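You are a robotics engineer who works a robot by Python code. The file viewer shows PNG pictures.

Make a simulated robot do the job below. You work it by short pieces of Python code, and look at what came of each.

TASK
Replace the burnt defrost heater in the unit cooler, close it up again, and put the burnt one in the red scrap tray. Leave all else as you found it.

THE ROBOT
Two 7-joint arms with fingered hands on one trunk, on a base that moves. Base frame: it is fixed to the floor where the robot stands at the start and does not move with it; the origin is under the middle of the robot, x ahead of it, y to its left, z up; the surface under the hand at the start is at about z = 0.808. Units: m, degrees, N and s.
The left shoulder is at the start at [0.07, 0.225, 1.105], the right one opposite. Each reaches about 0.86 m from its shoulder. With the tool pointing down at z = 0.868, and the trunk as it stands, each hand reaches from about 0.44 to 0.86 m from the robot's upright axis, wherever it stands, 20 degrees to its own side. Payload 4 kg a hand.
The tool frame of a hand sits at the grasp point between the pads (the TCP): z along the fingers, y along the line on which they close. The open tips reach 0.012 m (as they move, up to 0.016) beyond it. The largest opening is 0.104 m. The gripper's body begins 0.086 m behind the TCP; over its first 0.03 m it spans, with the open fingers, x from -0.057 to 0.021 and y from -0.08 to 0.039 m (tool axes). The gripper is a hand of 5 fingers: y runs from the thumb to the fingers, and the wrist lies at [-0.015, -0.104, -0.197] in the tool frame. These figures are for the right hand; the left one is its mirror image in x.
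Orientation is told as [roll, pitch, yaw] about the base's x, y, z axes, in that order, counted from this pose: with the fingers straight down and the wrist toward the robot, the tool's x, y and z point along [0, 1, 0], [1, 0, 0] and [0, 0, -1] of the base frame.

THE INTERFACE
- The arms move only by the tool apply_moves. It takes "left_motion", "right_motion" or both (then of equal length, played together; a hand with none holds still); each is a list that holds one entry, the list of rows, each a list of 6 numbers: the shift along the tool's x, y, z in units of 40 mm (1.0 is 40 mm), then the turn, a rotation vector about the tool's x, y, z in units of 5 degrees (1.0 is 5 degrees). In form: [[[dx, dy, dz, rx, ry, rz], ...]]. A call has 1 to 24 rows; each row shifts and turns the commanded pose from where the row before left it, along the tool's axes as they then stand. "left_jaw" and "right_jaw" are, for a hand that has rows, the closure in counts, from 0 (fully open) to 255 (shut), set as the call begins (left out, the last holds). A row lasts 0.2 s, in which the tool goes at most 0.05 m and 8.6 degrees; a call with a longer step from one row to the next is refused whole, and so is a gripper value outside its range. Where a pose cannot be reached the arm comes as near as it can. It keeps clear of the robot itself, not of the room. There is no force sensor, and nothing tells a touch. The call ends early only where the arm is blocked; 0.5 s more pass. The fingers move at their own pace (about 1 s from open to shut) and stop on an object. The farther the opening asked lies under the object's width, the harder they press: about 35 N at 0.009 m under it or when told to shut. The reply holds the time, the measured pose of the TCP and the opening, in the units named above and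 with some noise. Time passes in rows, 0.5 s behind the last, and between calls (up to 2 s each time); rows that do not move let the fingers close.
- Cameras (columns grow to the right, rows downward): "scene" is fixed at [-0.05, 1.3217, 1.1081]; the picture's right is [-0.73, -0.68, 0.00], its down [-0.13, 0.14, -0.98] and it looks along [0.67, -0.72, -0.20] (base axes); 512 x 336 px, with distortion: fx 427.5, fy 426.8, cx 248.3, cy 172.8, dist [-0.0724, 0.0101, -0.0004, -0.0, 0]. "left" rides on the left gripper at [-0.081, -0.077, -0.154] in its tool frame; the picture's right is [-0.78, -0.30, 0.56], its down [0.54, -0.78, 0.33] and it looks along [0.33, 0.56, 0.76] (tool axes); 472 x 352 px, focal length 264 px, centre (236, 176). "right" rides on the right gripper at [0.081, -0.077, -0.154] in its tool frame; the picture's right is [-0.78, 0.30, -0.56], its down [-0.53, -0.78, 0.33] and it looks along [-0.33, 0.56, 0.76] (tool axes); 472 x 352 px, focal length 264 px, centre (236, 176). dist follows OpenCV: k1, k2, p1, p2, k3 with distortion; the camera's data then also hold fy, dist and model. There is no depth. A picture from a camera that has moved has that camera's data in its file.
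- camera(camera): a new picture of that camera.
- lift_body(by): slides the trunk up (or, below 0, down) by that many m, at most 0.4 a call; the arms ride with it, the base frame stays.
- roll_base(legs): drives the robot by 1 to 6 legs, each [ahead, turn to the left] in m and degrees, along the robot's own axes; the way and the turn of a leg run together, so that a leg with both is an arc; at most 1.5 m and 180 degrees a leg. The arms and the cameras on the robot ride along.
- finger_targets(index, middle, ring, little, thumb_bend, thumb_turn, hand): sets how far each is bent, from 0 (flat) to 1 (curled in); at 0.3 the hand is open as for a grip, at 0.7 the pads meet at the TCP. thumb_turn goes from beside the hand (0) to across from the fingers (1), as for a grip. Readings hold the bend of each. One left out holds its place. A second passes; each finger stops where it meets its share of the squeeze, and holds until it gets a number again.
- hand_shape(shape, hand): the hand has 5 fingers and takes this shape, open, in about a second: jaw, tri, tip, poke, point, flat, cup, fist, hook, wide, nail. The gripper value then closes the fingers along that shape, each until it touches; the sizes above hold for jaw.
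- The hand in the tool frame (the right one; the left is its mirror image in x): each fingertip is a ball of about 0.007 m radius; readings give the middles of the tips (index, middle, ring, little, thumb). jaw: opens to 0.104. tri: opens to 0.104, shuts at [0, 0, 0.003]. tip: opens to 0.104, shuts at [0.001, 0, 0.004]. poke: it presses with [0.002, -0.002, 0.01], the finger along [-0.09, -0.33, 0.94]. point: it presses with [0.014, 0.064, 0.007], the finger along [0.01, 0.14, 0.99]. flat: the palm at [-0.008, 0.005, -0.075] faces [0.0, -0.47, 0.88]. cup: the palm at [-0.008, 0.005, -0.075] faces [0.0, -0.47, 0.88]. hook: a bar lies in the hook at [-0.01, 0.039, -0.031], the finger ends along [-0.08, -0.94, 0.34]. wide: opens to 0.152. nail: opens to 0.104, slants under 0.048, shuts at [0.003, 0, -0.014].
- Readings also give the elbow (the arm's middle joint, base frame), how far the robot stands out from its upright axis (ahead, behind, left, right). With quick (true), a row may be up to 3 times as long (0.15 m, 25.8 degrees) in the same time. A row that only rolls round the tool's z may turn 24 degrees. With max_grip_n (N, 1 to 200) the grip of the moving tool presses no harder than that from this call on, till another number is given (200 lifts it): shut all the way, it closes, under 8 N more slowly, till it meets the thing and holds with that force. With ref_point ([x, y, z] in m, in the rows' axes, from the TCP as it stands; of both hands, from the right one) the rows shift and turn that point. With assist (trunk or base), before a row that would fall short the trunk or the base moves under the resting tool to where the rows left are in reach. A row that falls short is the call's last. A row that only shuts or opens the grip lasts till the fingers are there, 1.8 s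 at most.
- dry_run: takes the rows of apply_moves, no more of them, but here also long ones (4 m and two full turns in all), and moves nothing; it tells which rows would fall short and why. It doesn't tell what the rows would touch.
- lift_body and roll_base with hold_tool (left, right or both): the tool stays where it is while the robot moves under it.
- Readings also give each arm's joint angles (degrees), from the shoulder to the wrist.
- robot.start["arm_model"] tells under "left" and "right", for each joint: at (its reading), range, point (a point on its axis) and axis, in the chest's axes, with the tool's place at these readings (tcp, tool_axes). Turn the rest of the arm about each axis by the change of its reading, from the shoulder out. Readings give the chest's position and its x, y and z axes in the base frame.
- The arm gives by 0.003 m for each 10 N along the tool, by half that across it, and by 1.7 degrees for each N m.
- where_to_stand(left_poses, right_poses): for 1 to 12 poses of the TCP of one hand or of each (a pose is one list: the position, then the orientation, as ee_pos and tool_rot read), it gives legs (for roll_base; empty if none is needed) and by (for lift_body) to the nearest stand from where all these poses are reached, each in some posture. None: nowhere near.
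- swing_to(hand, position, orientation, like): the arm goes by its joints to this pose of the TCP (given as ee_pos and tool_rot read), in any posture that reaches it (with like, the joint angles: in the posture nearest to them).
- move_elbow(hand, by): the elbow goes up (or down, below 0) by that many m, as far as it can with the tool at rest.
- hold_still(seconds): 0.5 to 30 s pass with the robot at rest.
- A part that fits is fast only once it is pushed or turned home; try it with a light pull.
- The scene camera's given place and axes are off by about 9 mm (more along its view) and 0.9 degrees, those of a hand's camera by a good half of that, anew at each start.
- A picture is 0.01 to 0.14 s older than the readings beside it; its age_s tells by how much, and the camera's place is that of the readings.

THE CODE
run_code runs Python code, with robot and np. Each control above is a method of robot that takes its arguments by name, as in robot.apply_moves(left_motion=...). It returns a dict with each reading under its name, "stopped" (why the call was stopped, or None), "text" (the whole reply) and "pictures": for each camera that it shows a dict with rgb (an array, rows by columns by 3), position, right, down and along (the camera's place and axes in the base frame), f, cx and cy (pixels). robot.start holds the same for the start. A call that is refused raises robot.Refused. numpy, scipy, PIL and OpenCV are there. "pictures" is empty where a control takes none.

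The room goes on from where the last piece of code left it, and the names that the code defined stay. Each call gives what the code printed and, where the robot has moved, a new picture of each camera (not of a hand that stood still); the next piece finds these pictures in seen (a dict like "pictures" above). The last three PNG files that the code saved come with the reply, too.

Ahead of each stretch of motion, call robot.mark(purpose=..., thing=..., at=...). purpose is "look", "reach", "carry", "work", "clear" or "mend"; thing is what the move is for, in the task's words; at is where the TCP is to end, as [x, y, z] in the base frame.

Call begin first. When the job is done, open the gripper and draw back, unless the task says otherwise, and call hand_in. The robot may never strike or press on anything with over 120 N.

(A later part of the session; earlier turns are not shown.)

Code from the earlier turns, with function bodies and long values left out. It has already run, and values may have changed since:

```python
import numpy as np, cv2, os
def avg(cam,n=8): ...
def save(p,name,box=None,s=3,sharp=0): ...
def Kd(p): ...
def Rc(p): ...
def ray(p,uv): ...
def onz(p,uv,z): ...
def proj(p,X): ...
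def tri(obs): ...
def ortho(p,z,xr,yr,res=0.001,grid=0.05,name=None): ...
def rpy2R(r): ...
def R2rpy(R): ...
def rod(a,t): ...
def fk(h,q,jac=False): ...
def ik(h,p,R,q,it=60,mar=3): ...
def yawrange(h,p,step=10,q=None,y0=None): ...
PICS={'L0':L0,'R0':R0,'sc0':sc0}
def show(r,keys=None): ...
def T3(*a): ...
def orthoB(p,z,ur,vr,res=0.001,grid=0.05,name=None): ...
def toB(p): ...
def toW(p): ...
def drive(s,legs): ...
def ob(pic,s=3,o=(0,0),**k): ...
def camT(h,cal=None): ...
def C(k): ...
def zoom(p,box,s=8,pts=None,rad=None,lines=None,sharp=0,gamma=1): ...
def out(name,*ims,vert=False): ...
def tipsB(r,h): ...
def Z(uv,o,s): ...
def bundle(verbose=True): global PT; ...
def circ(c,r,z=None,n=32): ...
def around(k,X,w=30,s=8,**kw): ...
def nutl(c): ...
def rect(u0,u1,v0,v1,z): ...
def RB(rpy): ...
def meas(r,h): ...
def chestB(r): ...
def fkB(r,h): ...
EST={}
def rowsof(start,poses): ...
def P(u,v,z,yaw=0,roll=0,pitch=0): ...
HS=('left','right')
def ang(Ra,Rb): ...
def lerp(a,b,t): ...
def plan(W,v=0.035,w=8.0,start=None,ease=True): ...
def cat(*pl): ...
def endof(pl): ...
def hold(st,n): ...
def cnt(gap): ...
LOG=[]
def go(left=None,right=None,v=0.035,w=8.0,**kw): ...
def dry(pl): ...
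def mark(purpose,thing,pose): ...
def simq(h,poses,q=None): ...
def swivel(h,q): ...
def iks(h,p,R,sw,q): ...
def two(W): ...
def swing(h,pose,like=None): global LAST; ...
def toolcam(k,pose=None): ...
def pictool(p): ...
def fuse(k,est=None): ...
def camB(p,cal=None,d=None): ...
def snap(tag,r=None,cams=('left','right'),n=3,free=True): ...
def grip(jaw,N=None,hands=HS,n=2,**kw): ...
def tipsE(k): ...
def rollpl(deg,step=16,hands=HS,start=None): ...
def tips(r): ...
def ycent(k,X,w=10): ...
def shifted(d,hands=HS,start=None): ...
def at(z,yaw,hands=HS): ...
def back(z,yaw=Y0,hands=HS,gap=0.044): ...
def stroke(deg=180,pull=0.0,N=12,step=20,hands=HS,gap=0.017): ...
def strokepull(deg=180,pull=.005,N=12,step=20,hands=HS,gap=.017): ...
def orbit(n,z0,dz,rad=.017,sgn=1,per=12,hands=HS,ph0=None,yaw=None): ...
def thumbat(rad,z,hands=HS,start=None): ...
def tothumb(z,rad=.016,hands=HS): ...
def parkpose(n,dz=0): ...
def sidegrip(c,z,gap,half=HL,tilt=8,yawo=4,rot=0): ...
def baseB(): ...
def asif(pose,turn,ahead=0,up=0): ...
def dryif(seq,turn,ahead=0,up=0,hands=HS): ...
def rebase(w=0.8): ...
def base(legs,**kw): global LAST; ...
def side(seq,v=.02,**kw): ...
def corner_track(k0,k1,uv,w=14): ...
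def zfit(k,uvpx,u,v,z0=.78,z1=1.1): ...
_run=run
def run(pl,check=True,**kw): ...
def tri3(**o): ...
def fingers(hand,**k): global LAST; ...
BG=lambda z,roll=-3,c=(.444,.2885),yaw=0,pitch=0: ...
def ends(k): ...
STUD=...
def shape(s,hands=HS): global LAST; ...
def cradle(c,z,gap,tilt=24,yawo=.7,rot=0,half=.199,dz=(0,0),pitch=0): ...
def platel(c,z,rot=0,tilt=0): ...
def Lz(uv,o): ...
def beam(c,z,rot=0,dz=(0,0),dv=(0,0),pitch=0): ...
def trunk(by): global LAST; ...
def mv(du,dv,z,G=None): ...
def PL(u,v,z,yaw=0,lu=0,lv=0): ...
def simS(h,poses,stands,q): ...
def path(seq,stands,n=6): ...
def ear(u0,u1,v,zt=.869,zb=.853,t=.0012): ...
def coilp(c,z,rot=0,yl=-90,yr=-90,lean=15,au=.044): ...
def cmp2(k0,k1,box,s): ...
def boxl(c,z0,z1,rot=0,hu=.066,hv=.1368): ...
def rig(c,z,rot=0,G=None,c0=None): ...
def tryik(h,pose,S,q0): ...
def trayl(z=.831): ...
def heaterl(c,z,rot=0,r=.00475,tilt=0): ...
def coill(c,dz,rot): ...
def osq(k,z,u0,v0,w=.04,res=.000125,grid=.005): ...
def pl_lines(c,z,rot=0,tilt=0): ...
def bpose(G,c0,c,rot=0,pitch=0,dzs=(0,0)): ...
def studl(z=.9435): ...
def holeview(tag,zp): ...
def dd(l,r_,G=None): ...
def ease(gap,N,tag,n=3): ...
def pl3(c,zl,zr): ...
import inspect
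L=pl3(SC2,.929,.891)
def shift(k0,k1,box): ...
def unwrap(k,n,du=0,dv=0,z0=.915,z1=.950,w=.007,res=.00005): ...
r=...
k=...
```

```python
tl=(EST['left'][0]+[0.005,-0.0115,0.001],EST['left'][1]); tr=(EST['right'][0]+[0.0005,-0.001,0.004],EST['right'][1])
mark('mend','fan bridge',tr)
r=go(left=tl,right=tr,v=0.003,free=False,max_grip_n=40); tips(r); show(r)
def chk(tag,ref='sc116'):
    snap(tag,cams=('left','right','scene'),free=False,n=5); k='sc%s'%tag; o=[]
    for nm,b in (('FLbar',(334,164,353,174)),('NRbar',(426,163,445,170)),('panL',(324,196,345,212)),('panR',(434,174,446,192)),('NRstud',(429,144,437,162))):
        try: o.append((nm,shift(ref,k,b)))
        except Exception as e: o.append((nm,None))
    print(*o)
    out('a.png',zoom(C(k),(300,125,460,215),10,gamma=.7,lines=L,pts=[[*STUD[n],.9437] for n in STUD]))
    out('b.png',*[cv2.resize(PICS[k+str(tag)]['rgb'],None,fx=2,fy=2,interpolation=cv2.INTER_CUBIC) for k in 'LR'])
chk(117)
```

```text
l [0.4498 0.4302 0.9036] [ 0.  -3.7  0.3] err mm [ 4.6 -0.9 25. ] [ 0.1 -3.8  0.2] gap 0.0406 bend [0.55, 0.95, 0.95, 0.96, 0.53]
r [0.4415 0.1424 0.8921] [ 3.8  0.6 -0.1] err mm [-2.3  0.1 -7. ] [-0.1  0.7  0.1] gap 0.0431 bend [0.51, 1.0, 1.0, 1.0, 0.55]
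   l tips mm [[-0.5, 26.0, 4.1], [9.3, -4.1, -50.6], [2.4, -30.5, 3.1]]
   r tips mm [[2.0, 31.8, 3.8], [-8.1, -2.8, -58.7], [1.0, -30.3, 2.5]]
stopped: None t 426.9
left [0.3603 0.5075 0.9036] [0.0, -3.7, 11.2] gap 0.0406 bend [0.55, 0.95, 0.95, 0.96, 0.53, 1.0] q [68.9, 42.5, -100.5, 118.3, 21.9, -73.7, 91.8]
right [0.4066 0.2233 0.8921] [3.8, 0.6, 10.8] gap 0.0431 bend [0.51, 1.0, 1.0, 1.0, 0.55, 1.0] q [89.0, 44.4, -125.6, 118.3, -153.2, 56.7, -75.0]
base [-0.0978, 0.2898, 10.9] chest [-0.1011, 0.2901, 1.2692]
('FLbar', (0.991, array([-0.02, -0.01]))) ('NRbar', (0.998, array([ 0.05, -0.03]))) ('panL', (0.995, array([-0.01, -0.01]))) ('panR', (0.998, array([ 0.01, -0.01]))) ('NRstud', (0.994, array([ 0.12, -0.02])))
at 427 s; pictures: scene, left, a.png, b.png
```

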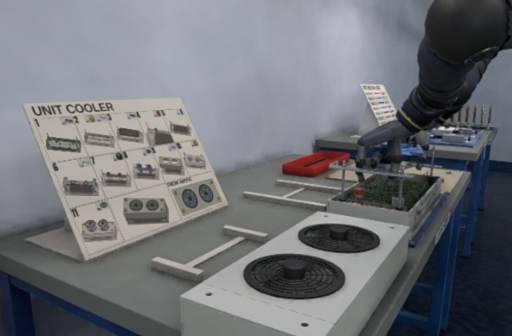

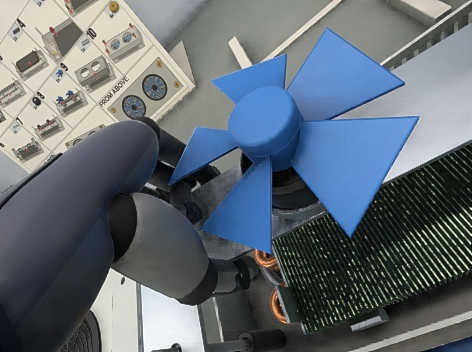

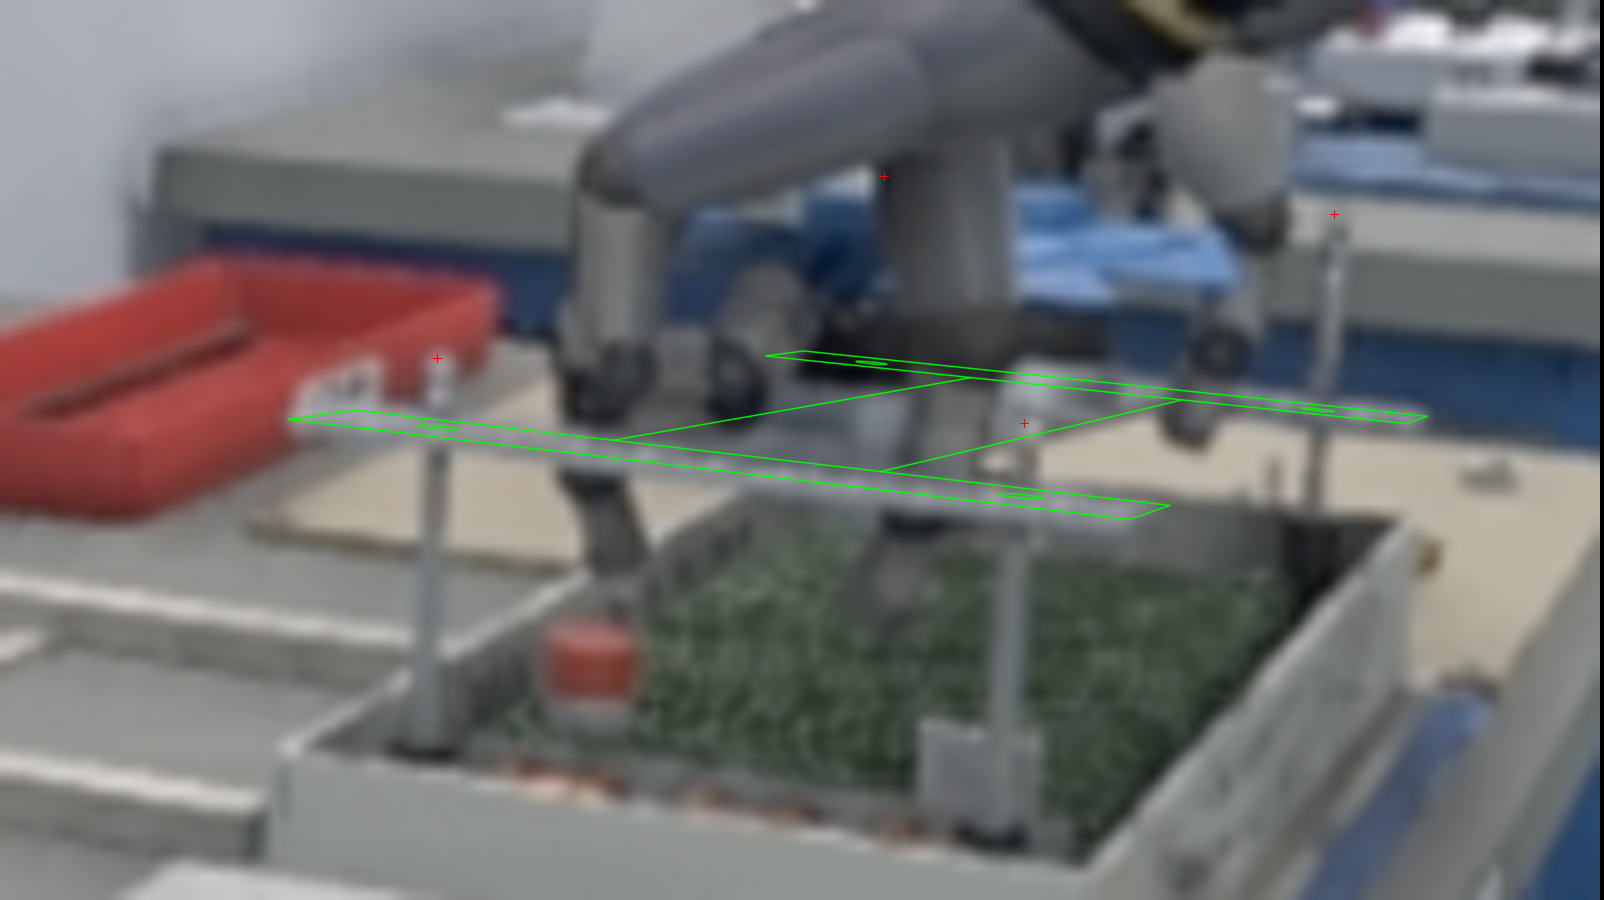

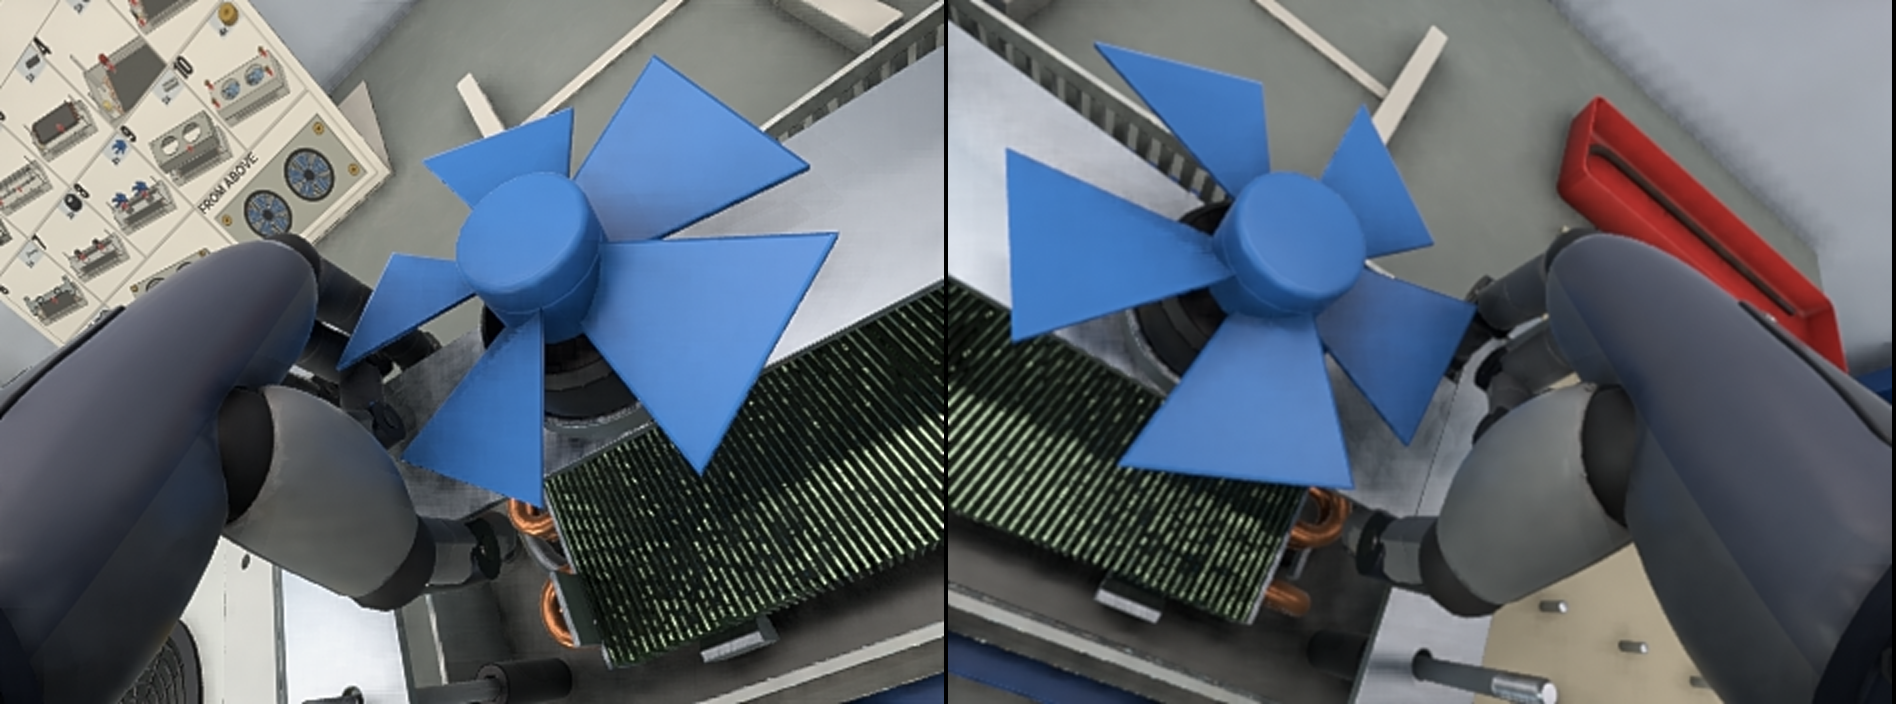

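```python
tl=(EST['left'][0]+[0,0.004,0],EST['left'][1]); tr=(EST['right'][0]+[0,0,0.006],EST['right'][1])
mark('mend','fan bridge',tr)
r=go(left=tl,right=tr,v=0.002,free=False); tips(r); show(r)
chk(118)
```

```text
l [0.4474 0.4319 0.9036] [ 0.2 -3.9 -0.1] err mm [ 2.2 -3.2 25. ] [ 0.3 -4.  -0.2] gap 0.0392 bend [0.54, 0.93, 0.95, 0.96, 0.55]
r [0.4413 0.1441 0.8971] [4.  0.6 0.3] err mm [-2.5  1.9 -8. ] [0.1 0.7 0.5] gap 0.0432 bend [0.5, 1.0, 1.0, 1.0, 0.55]
   l tips mm [[-0.5, 26.0, 4.1], [9.5, -3.9, -47.8], [-1.7, -27.2, 2.3]]
   r tips mm [[-0.3, 32.2, 4.0], [-8.1, -2.8, -58.7], [1.0, -30.3, 2.5]]
stopped: None t 428.2
left [0.3577 0.5087 0.9036] [0.2, -3.9, 10.8] gap 0.0392 bend [0.54, 0.93, 0.95, 0.96, 0.55, 1.0] q [68.8, 43.0, -100.6, 118.8, 21.4, -73.6, 91.7]
right [0.4061 0.225  0.8971] [4.0, 0.6, 11.2] gap 0.0432 bend [0.5, 1.0, 1.0, 1.0, 0.55, 1.0] q [89.7, 44.5, -125.5, 118.7, -152.3, 56.6, -75.7]
base [-0.0978, 0.2898, 10.9] chest [-0.1016, 0.29, 1.2689]
('FLbar', (0.963, array([-0.23, -0.02]))) ('NRbar', (0.772, array([-0.13, -0.64]))) ('panL', (0.988, array([-0.34, -0.09]))) ('panR', (0.959, array([-0.1 , -1.38]))) ('NRstud', (0.964, array([0.09, 0.05])))
at 428 s; pictures: scene, right, a.png, b.png
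```

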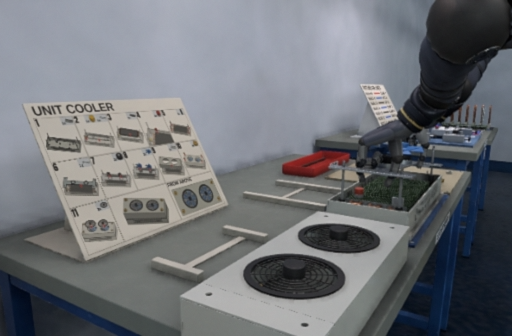

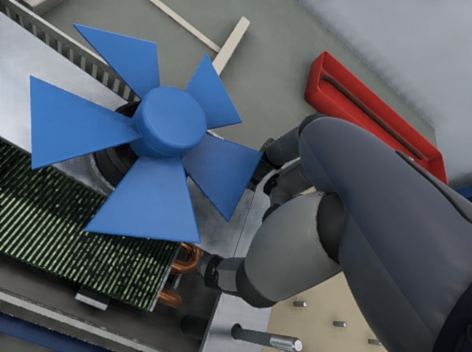

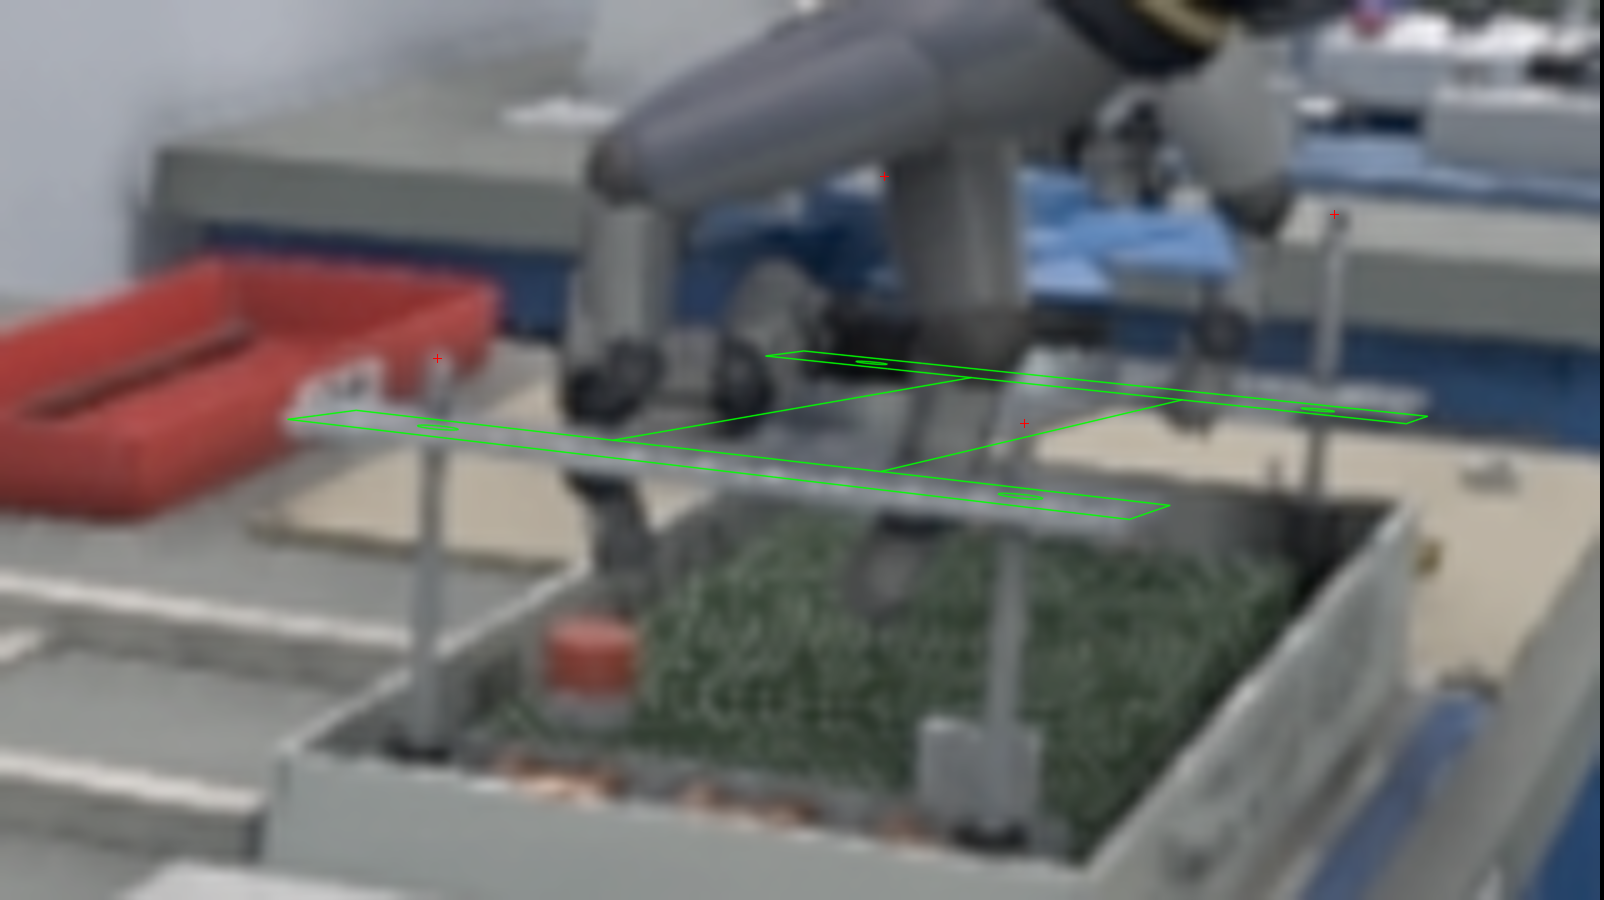

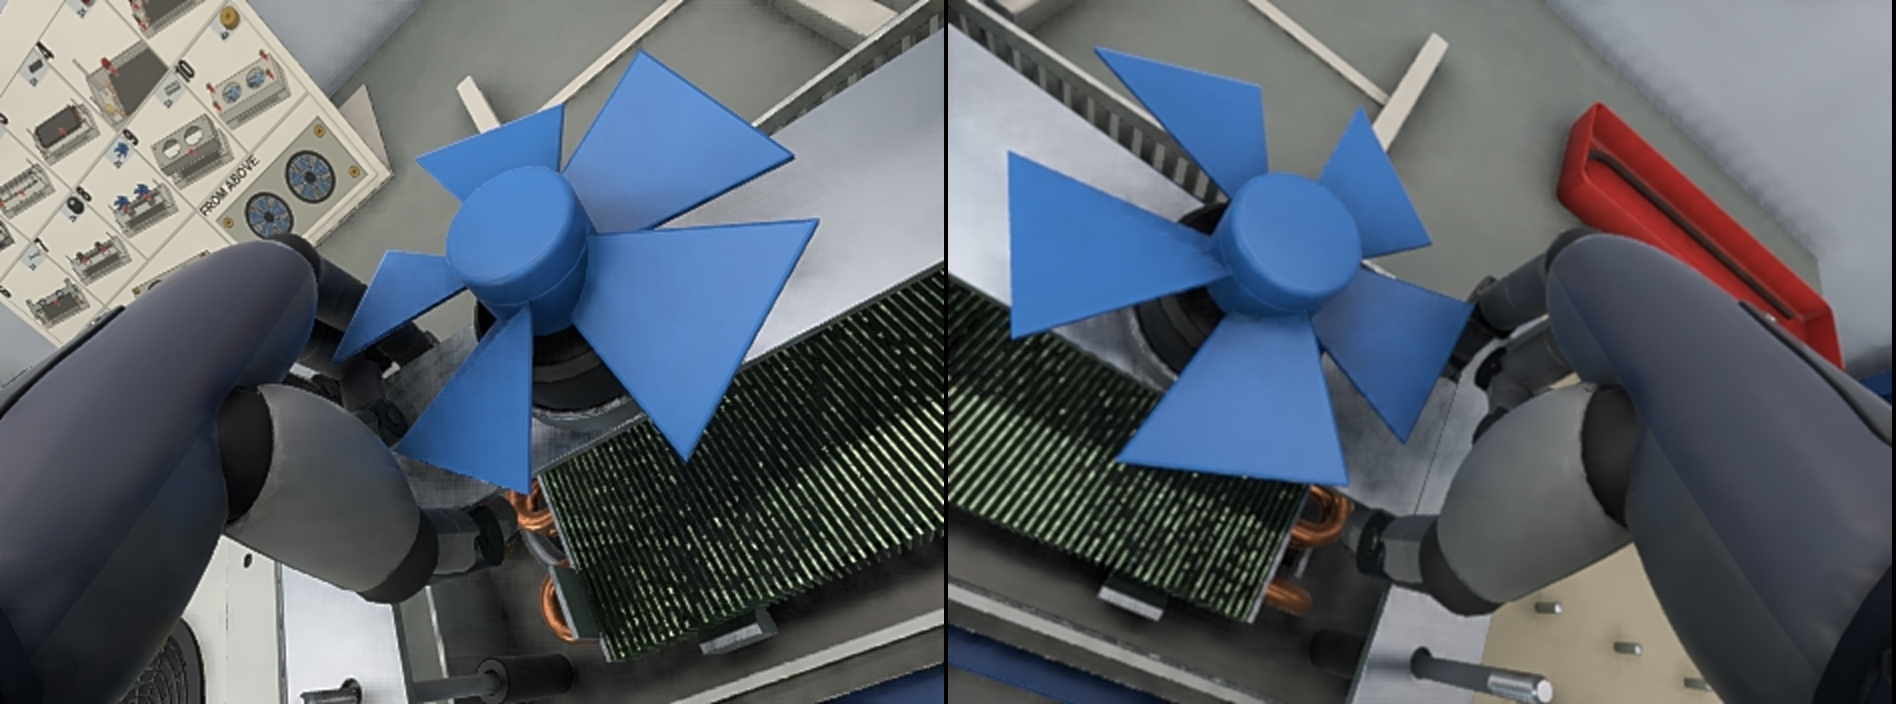

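```python
tl=(np.array([0.4455,0.4345,0.9045]),EST['left'][1]); tr=(np.array([0.4435,0.1428,0.8925]),EST['right'][1])
mark('mend','fan bridge',tr)
r=go(left=tl,right=tr,v=0.005,free=False); tips(r); show(r)
chk(119)
ims=[]
for k in [k for k in PICS if k[0] in 'LR' and k[1:].isdigit() and 62<=int(k[1:])<=90 and int(k[1:])%3==0]:
    im=cv2.resize(PICS[k]['rgb'],None,fx=.8,fy=.8); cv2.putText(im,k,(5,20),0,.7,(255,255,0),2); ims.append(im)
while len(ims)%5: ims.append(ims[0]*0)
out('c.png',*[np.hstack(ims[i:i+5]) for i in range(0,len(ims),5)],vert=True)
```

```text
l [0.4438 0.4321 0.9045] [-0.  -0.5 -0.3] err mm [-1.7 -2.4 -0. ] [ 0.1 -0.6 -0.4] gap 0.0398 bend [0.55, 0.92, 0.95, 0.96, 0.56]
r [0.4437 0.143  0.8907] [4.  0.4 0. ] err mm [ 0.2  0.2 -1.8] [0.1 0.5 0.2] gap 0.0429 bend [0.53, 1.0, 1.0, 1.0, 0.55]
   l tips mm [[-0.5, 26.0, 4.1], [8.9, -4.3, -44.9], [-0.8, -25.3, 1.6]]
   r tips mm [[1.2, 28.6, 3.4], [-8.1, -2.8, -58.7], [0.2, -31.7, 3.2]]
stopped: None t 430.1
left [0.3541 0.5082 0.9045] [0.0, -0.5, 10.6] gap 0.0398 bend [0.55, 0.92, 0.95, 0.96, 0.56, 1.0] q [69.7, 43.1, -99.5, 118.9, 26.6, -73.7, 89.5]
right [0.4087 0.2243 0.8907] [4.0, 0.4, 10.9] gap 0.0429 bend [0.53, 1.0, 1.0, 1.0, 0.55, 1.0] q [88.6, 44.4, -125.3, 118.3, -153.6, 56.8, -74.9]
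base [-0.0978, 0.2898, 10.9] chest [-0.0979, 0.291, 1.2693]
('FLbar', (0.99, array([-0.11, -0.05]))) ('NRbar', (0.995, array([-0.19, -0.06]))) ('panL', (0.992, array([-0.12, -0.08]))) ('panR', (0.992, array([-0.06,  0.07]))) ('NRstud', (0.988, array([-0.14, -0.01])))
at 430 s; pictures: scene, right, left, a.png, b.png, c.png
```

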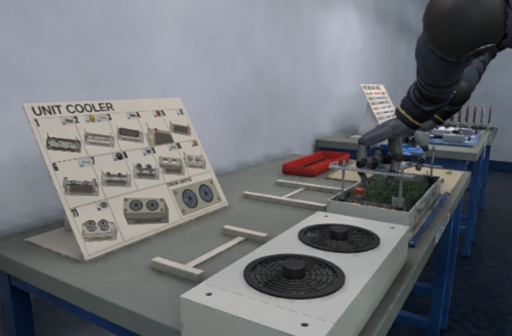

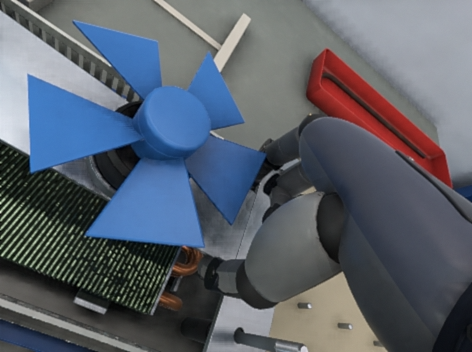

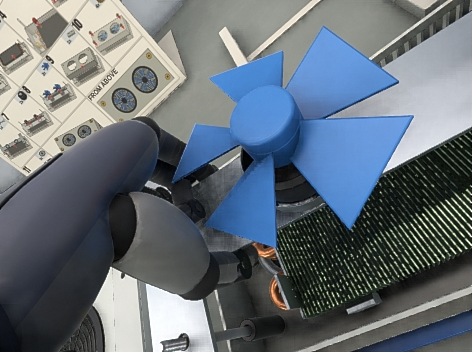

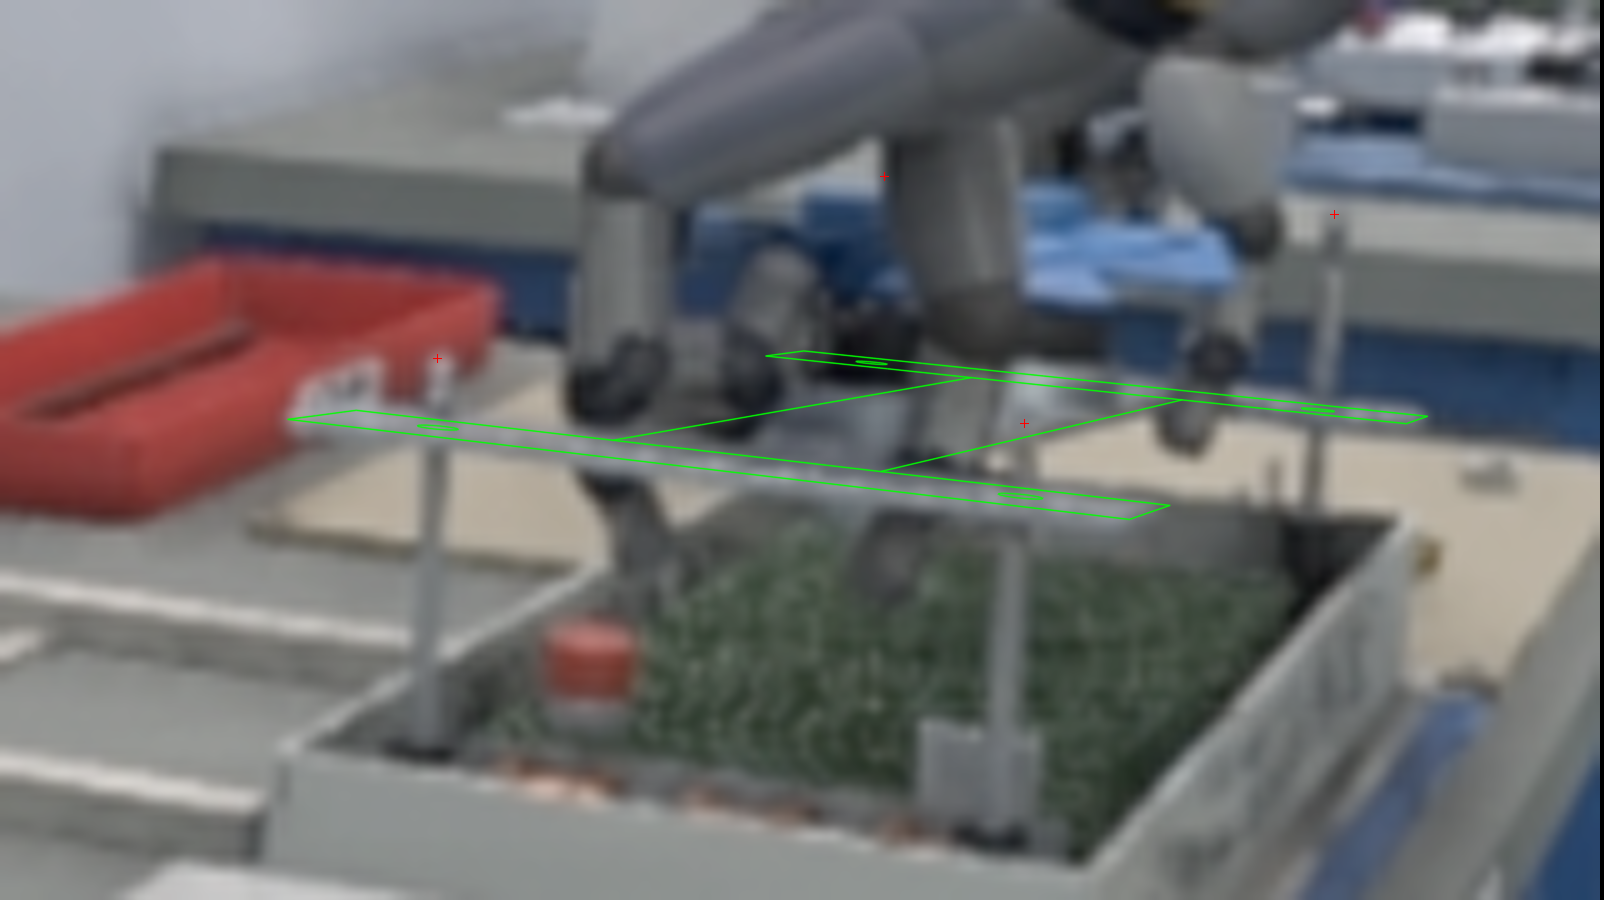

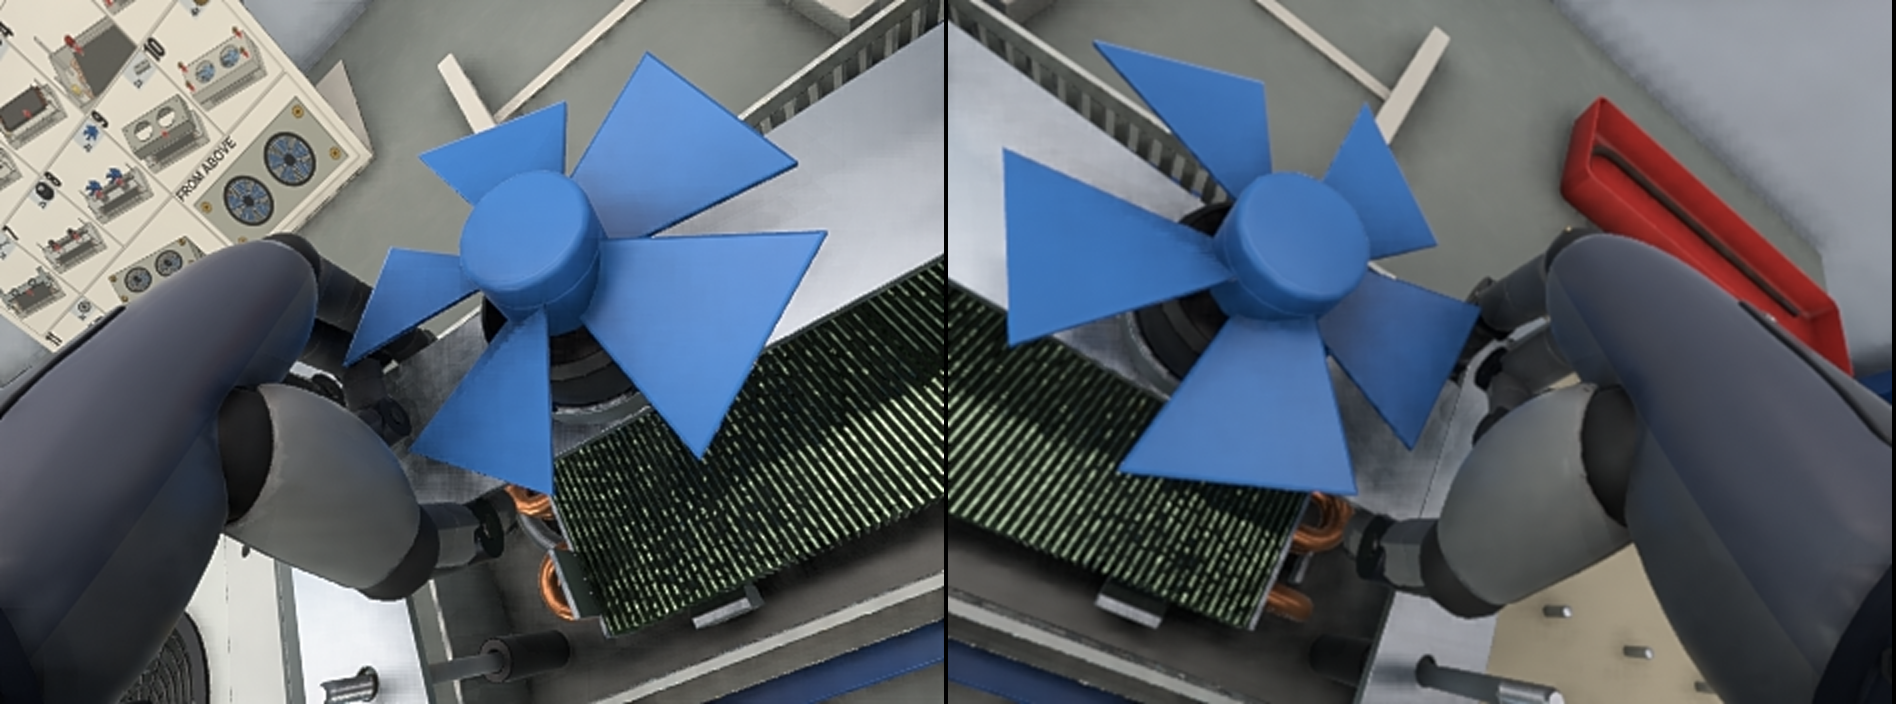

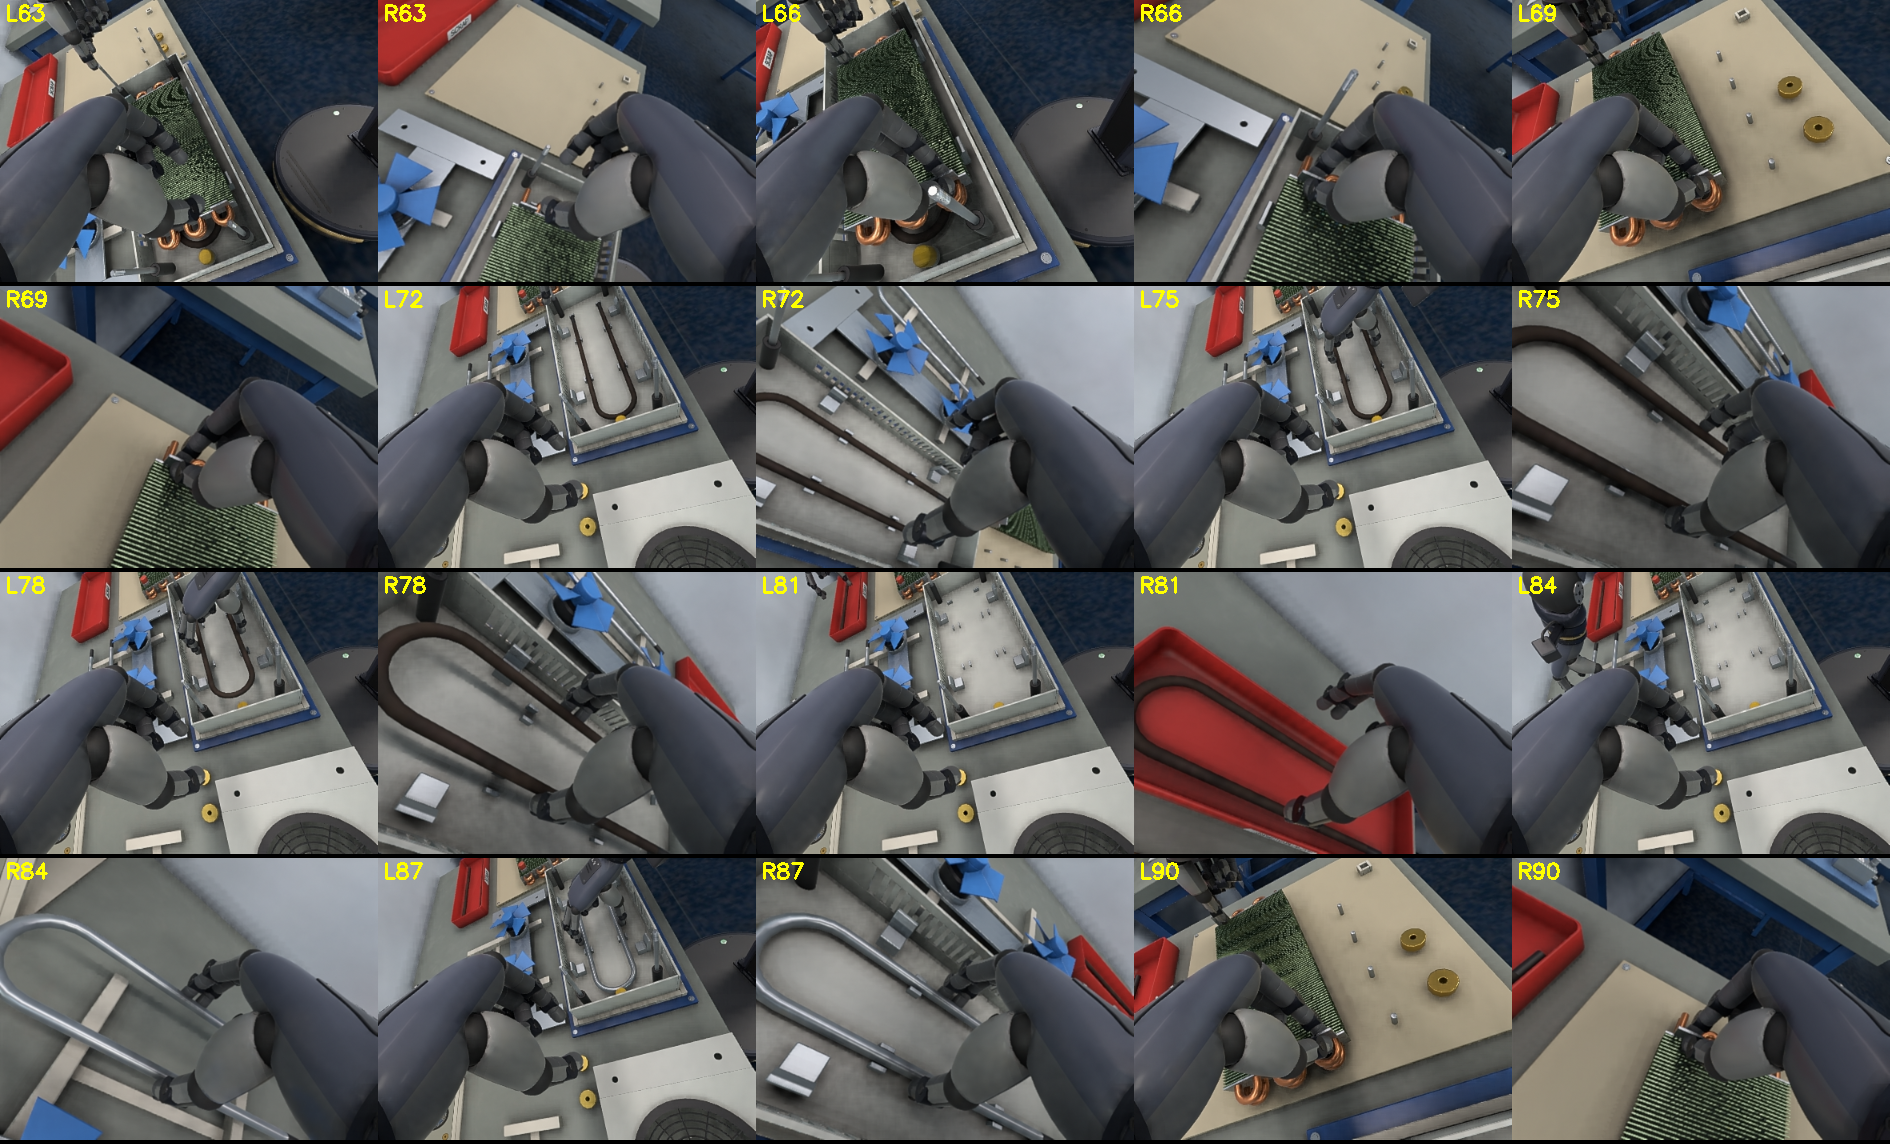

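```python
tl=(np.array([0.4450,0.4325,0.8985]),EST['left'][1])
t1=(EST['right'][0]+[0,-0.010,0.002],EST['right'][1]); t2=(EST['right'][0]+[0,-0.013,0.0075],EST['right'][1])
mark('mend','fan bridge',t2)
r=go(left=[tl,tl],right=[t1,t2],v=0.003,free=False); tips(r); show(r)
chk(120,'sc119')
```

```text
l [0.4461 0.4296 0.9046] [-0.1 -1.3 -0.2] err mm [ 1.1 -2.9  6.1] [-0.  -1.4 -0.3] gap 0.0383 bend [0.56, 0.93, 0.95, 0.96, 0.55]
r [0.4431 0.1375 0.8924] [4.3 0.9 0.7] err mm [-0.4  7.7 -7.6] [0.4 1.  0.9] gap 0.0427 bend [0.52, 1.0, 1.0, 1.0, 0.55]
   l tips mm [[0.7, 25.5, 3.4], [9.1, -3.9, -47.7], [0.4, -27.3, 3.5]]
   r tips mm [[2.1, 30.1, 4.1], [-8.1, -2.8, -58.7], [5.5, -31.0, 2.8]]
stopped: None t 432.0
left [0.3568 0.5062 0.9046] [-0.1, -1.3, 10.7] gap 0.0383 bend [0.56, 0.93, 0.95, 0.96, 0.55, 1.0] q [68.9, 42.6, -99.8, 118.3, 24.9, -73.5, 90.2]
right [0.4091 0.2188 0.8924] [4.3, 0.9, 11.6] gap 0.0427 bend [0.52, 1.0, 1.0, 1.0, 0.55, 0.98] q [85.6, 47.3, -122.1, 118.2, -153.8, 56.0, -79.0]
base [-0.0978, 0.2898, 10.9] chest [-0.0976, 0.2922, 1.2739]
('FLbar', (0.996, array([ 0.07, -0.02]))) ('NRbar', (0.988, array([0.21, 0.04]))) ('panL', (0.996, array([ 0.07, -0.09]))) ('panR', (0.993, array([ 0.19, -0.1 ]))) ('NRstud', (0.984, array([0.08, 0.1 ])))
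at 432 s; pictures: scene, right, a.png, b.png
```

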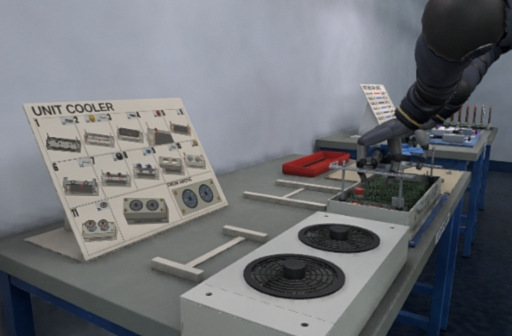

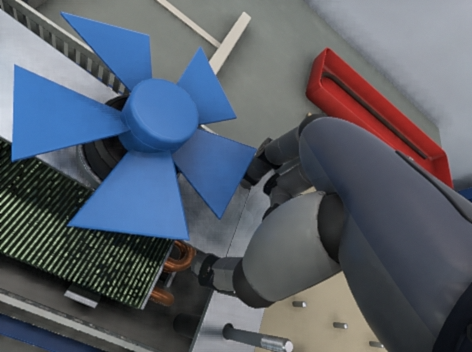

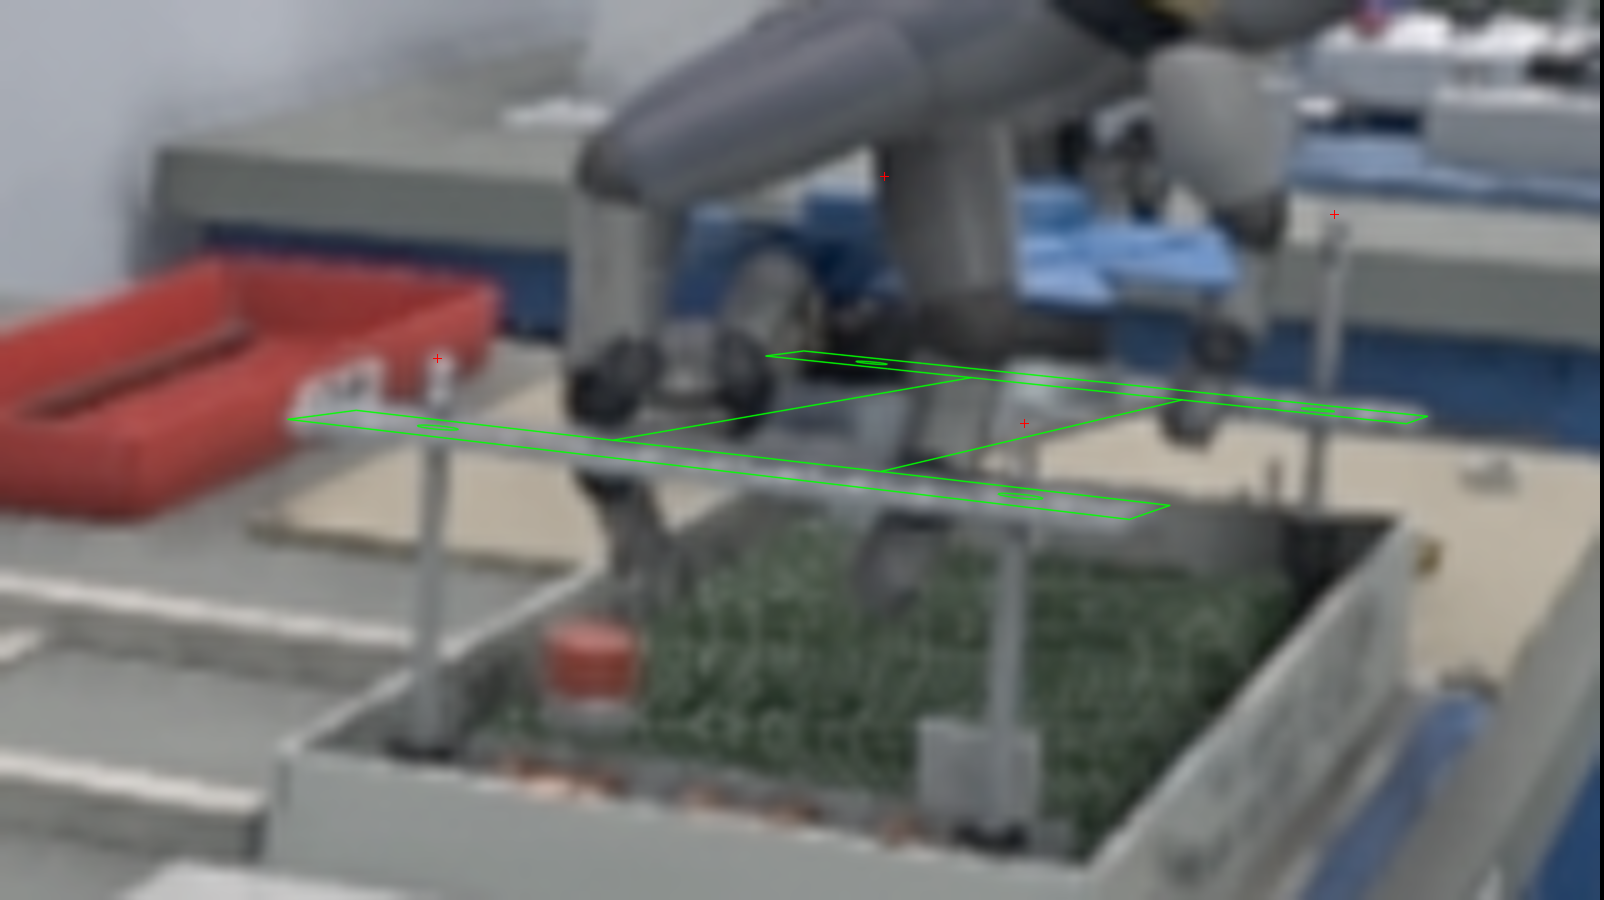

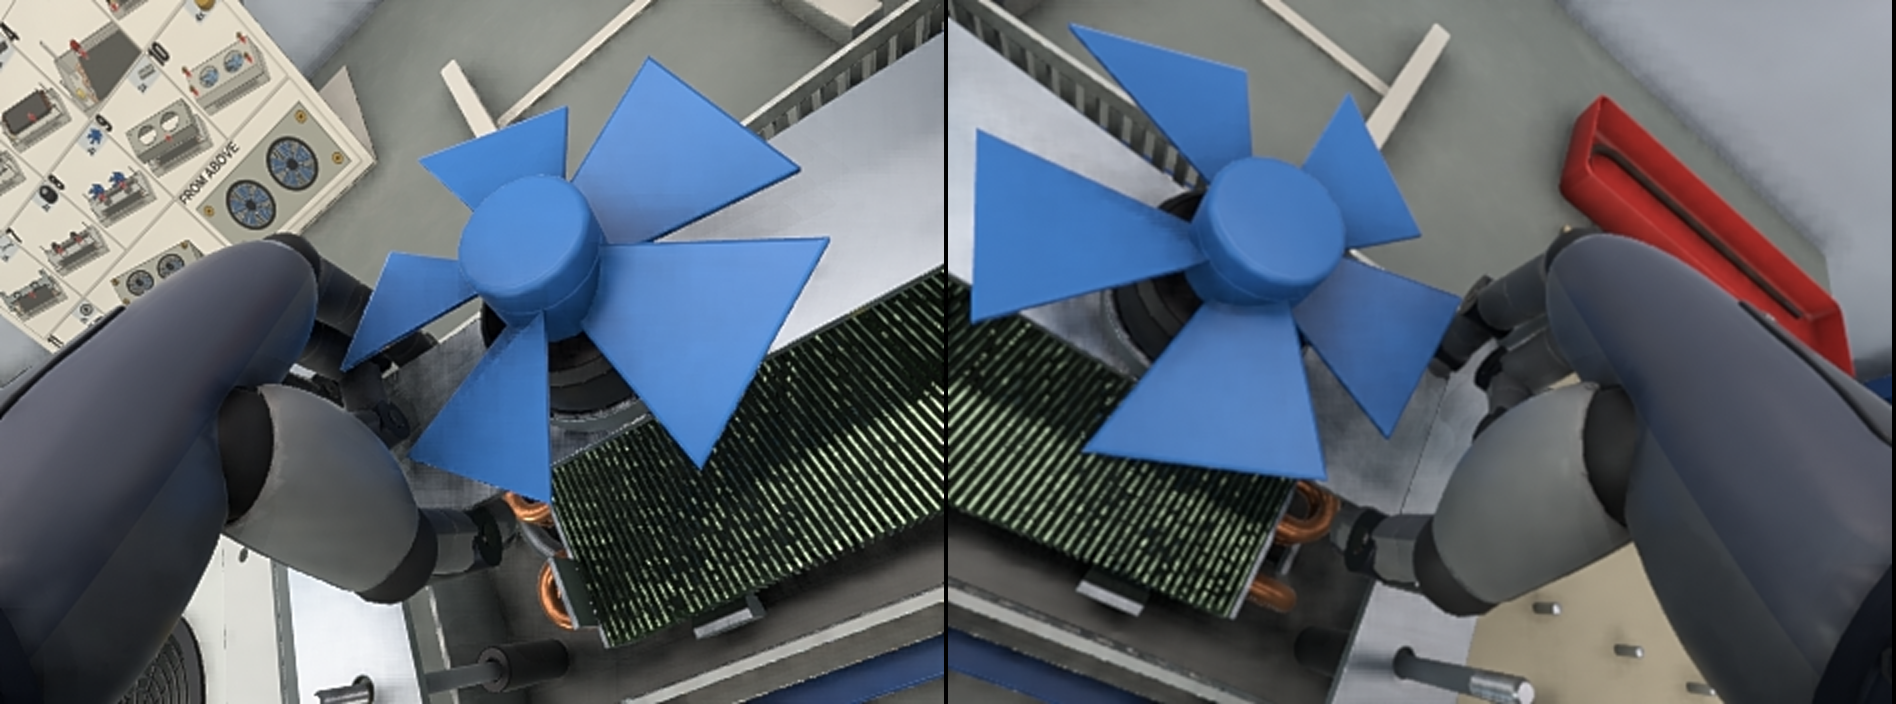

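```python
tl=(EST['left'][0]+[0,-0.0025,-0.003],EST['left'][1]); t2=(EST['right'][0]+[0,0,0.007],EST['right'][1])
mark('mend','fan bridge',t2)
r=go(left=tl,right=t2,v=0.002,free=False); tips(r); show(r)
chk(121,'sc120')
```

```text
l [0.4459 0.4292 0.9044] [-0.1 -1.7  0.1] err mm [ 0.9 -0.8  8.9] [-0.  -1.8  0. ] gap 0.0388 bend [0.54, 0.93, 0.95, 0.96, 0.55]
r [0.4388 0.1355 0.8967] [4.1 1.4 0.5] err mm [ -4.7   5.7 -10.3] [0.2 1.5 0.7] gap 0.0465 bend [0.48, 1.0, 1.0, 1.0, 0.55]
   l tips mm [[0.4, 26.4, 4.0], [9.1, -3.9, -47.7], [1.2, -26.2, 3.1]]
   r tips mm [[3.3, 35.6, 4.9], [-8.1, -2.8, -58.7], [5.2, -29.7, 2.9]]
stopped: None t 433.5
left [0.3567 0.5058 0.9044] [-0.1, -1.7, 11.0] gap 0.0388 bend [0.54, 0.93, 0.95, 0.96, 0.55, 1.0] q [68.5, 42.4, -99.7, 118.3, 24.0, -73.9, 90.8]
right [0.4053 0.216  0.8967] [4.1, 1.4, 11.4] gap 0.0465 bend [0.48, 1.0, 1.0, 1.0, 0.55, 0.98] q [86.5, 47.8, -122.1, 118.8, -152.4, 56.3, -79.8]
base [-0.0979, 0.2898, 10.9] chest [-0.0978, 0.2924, 1.274]
('FLbar', (0.991, array([-0.09, -0.02]))) ('NRbar', (0.956, array([-0.6 , -0.41]))) ('panL', (0.993, array([-0.16,  0.02]))) ('panR', (0.98, array([-0.29, -0.56]))) ('NRstud', (0.933, array([0.1, 0.3])))
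at 433 s; pictures: scene, right, a.png, b.png
```

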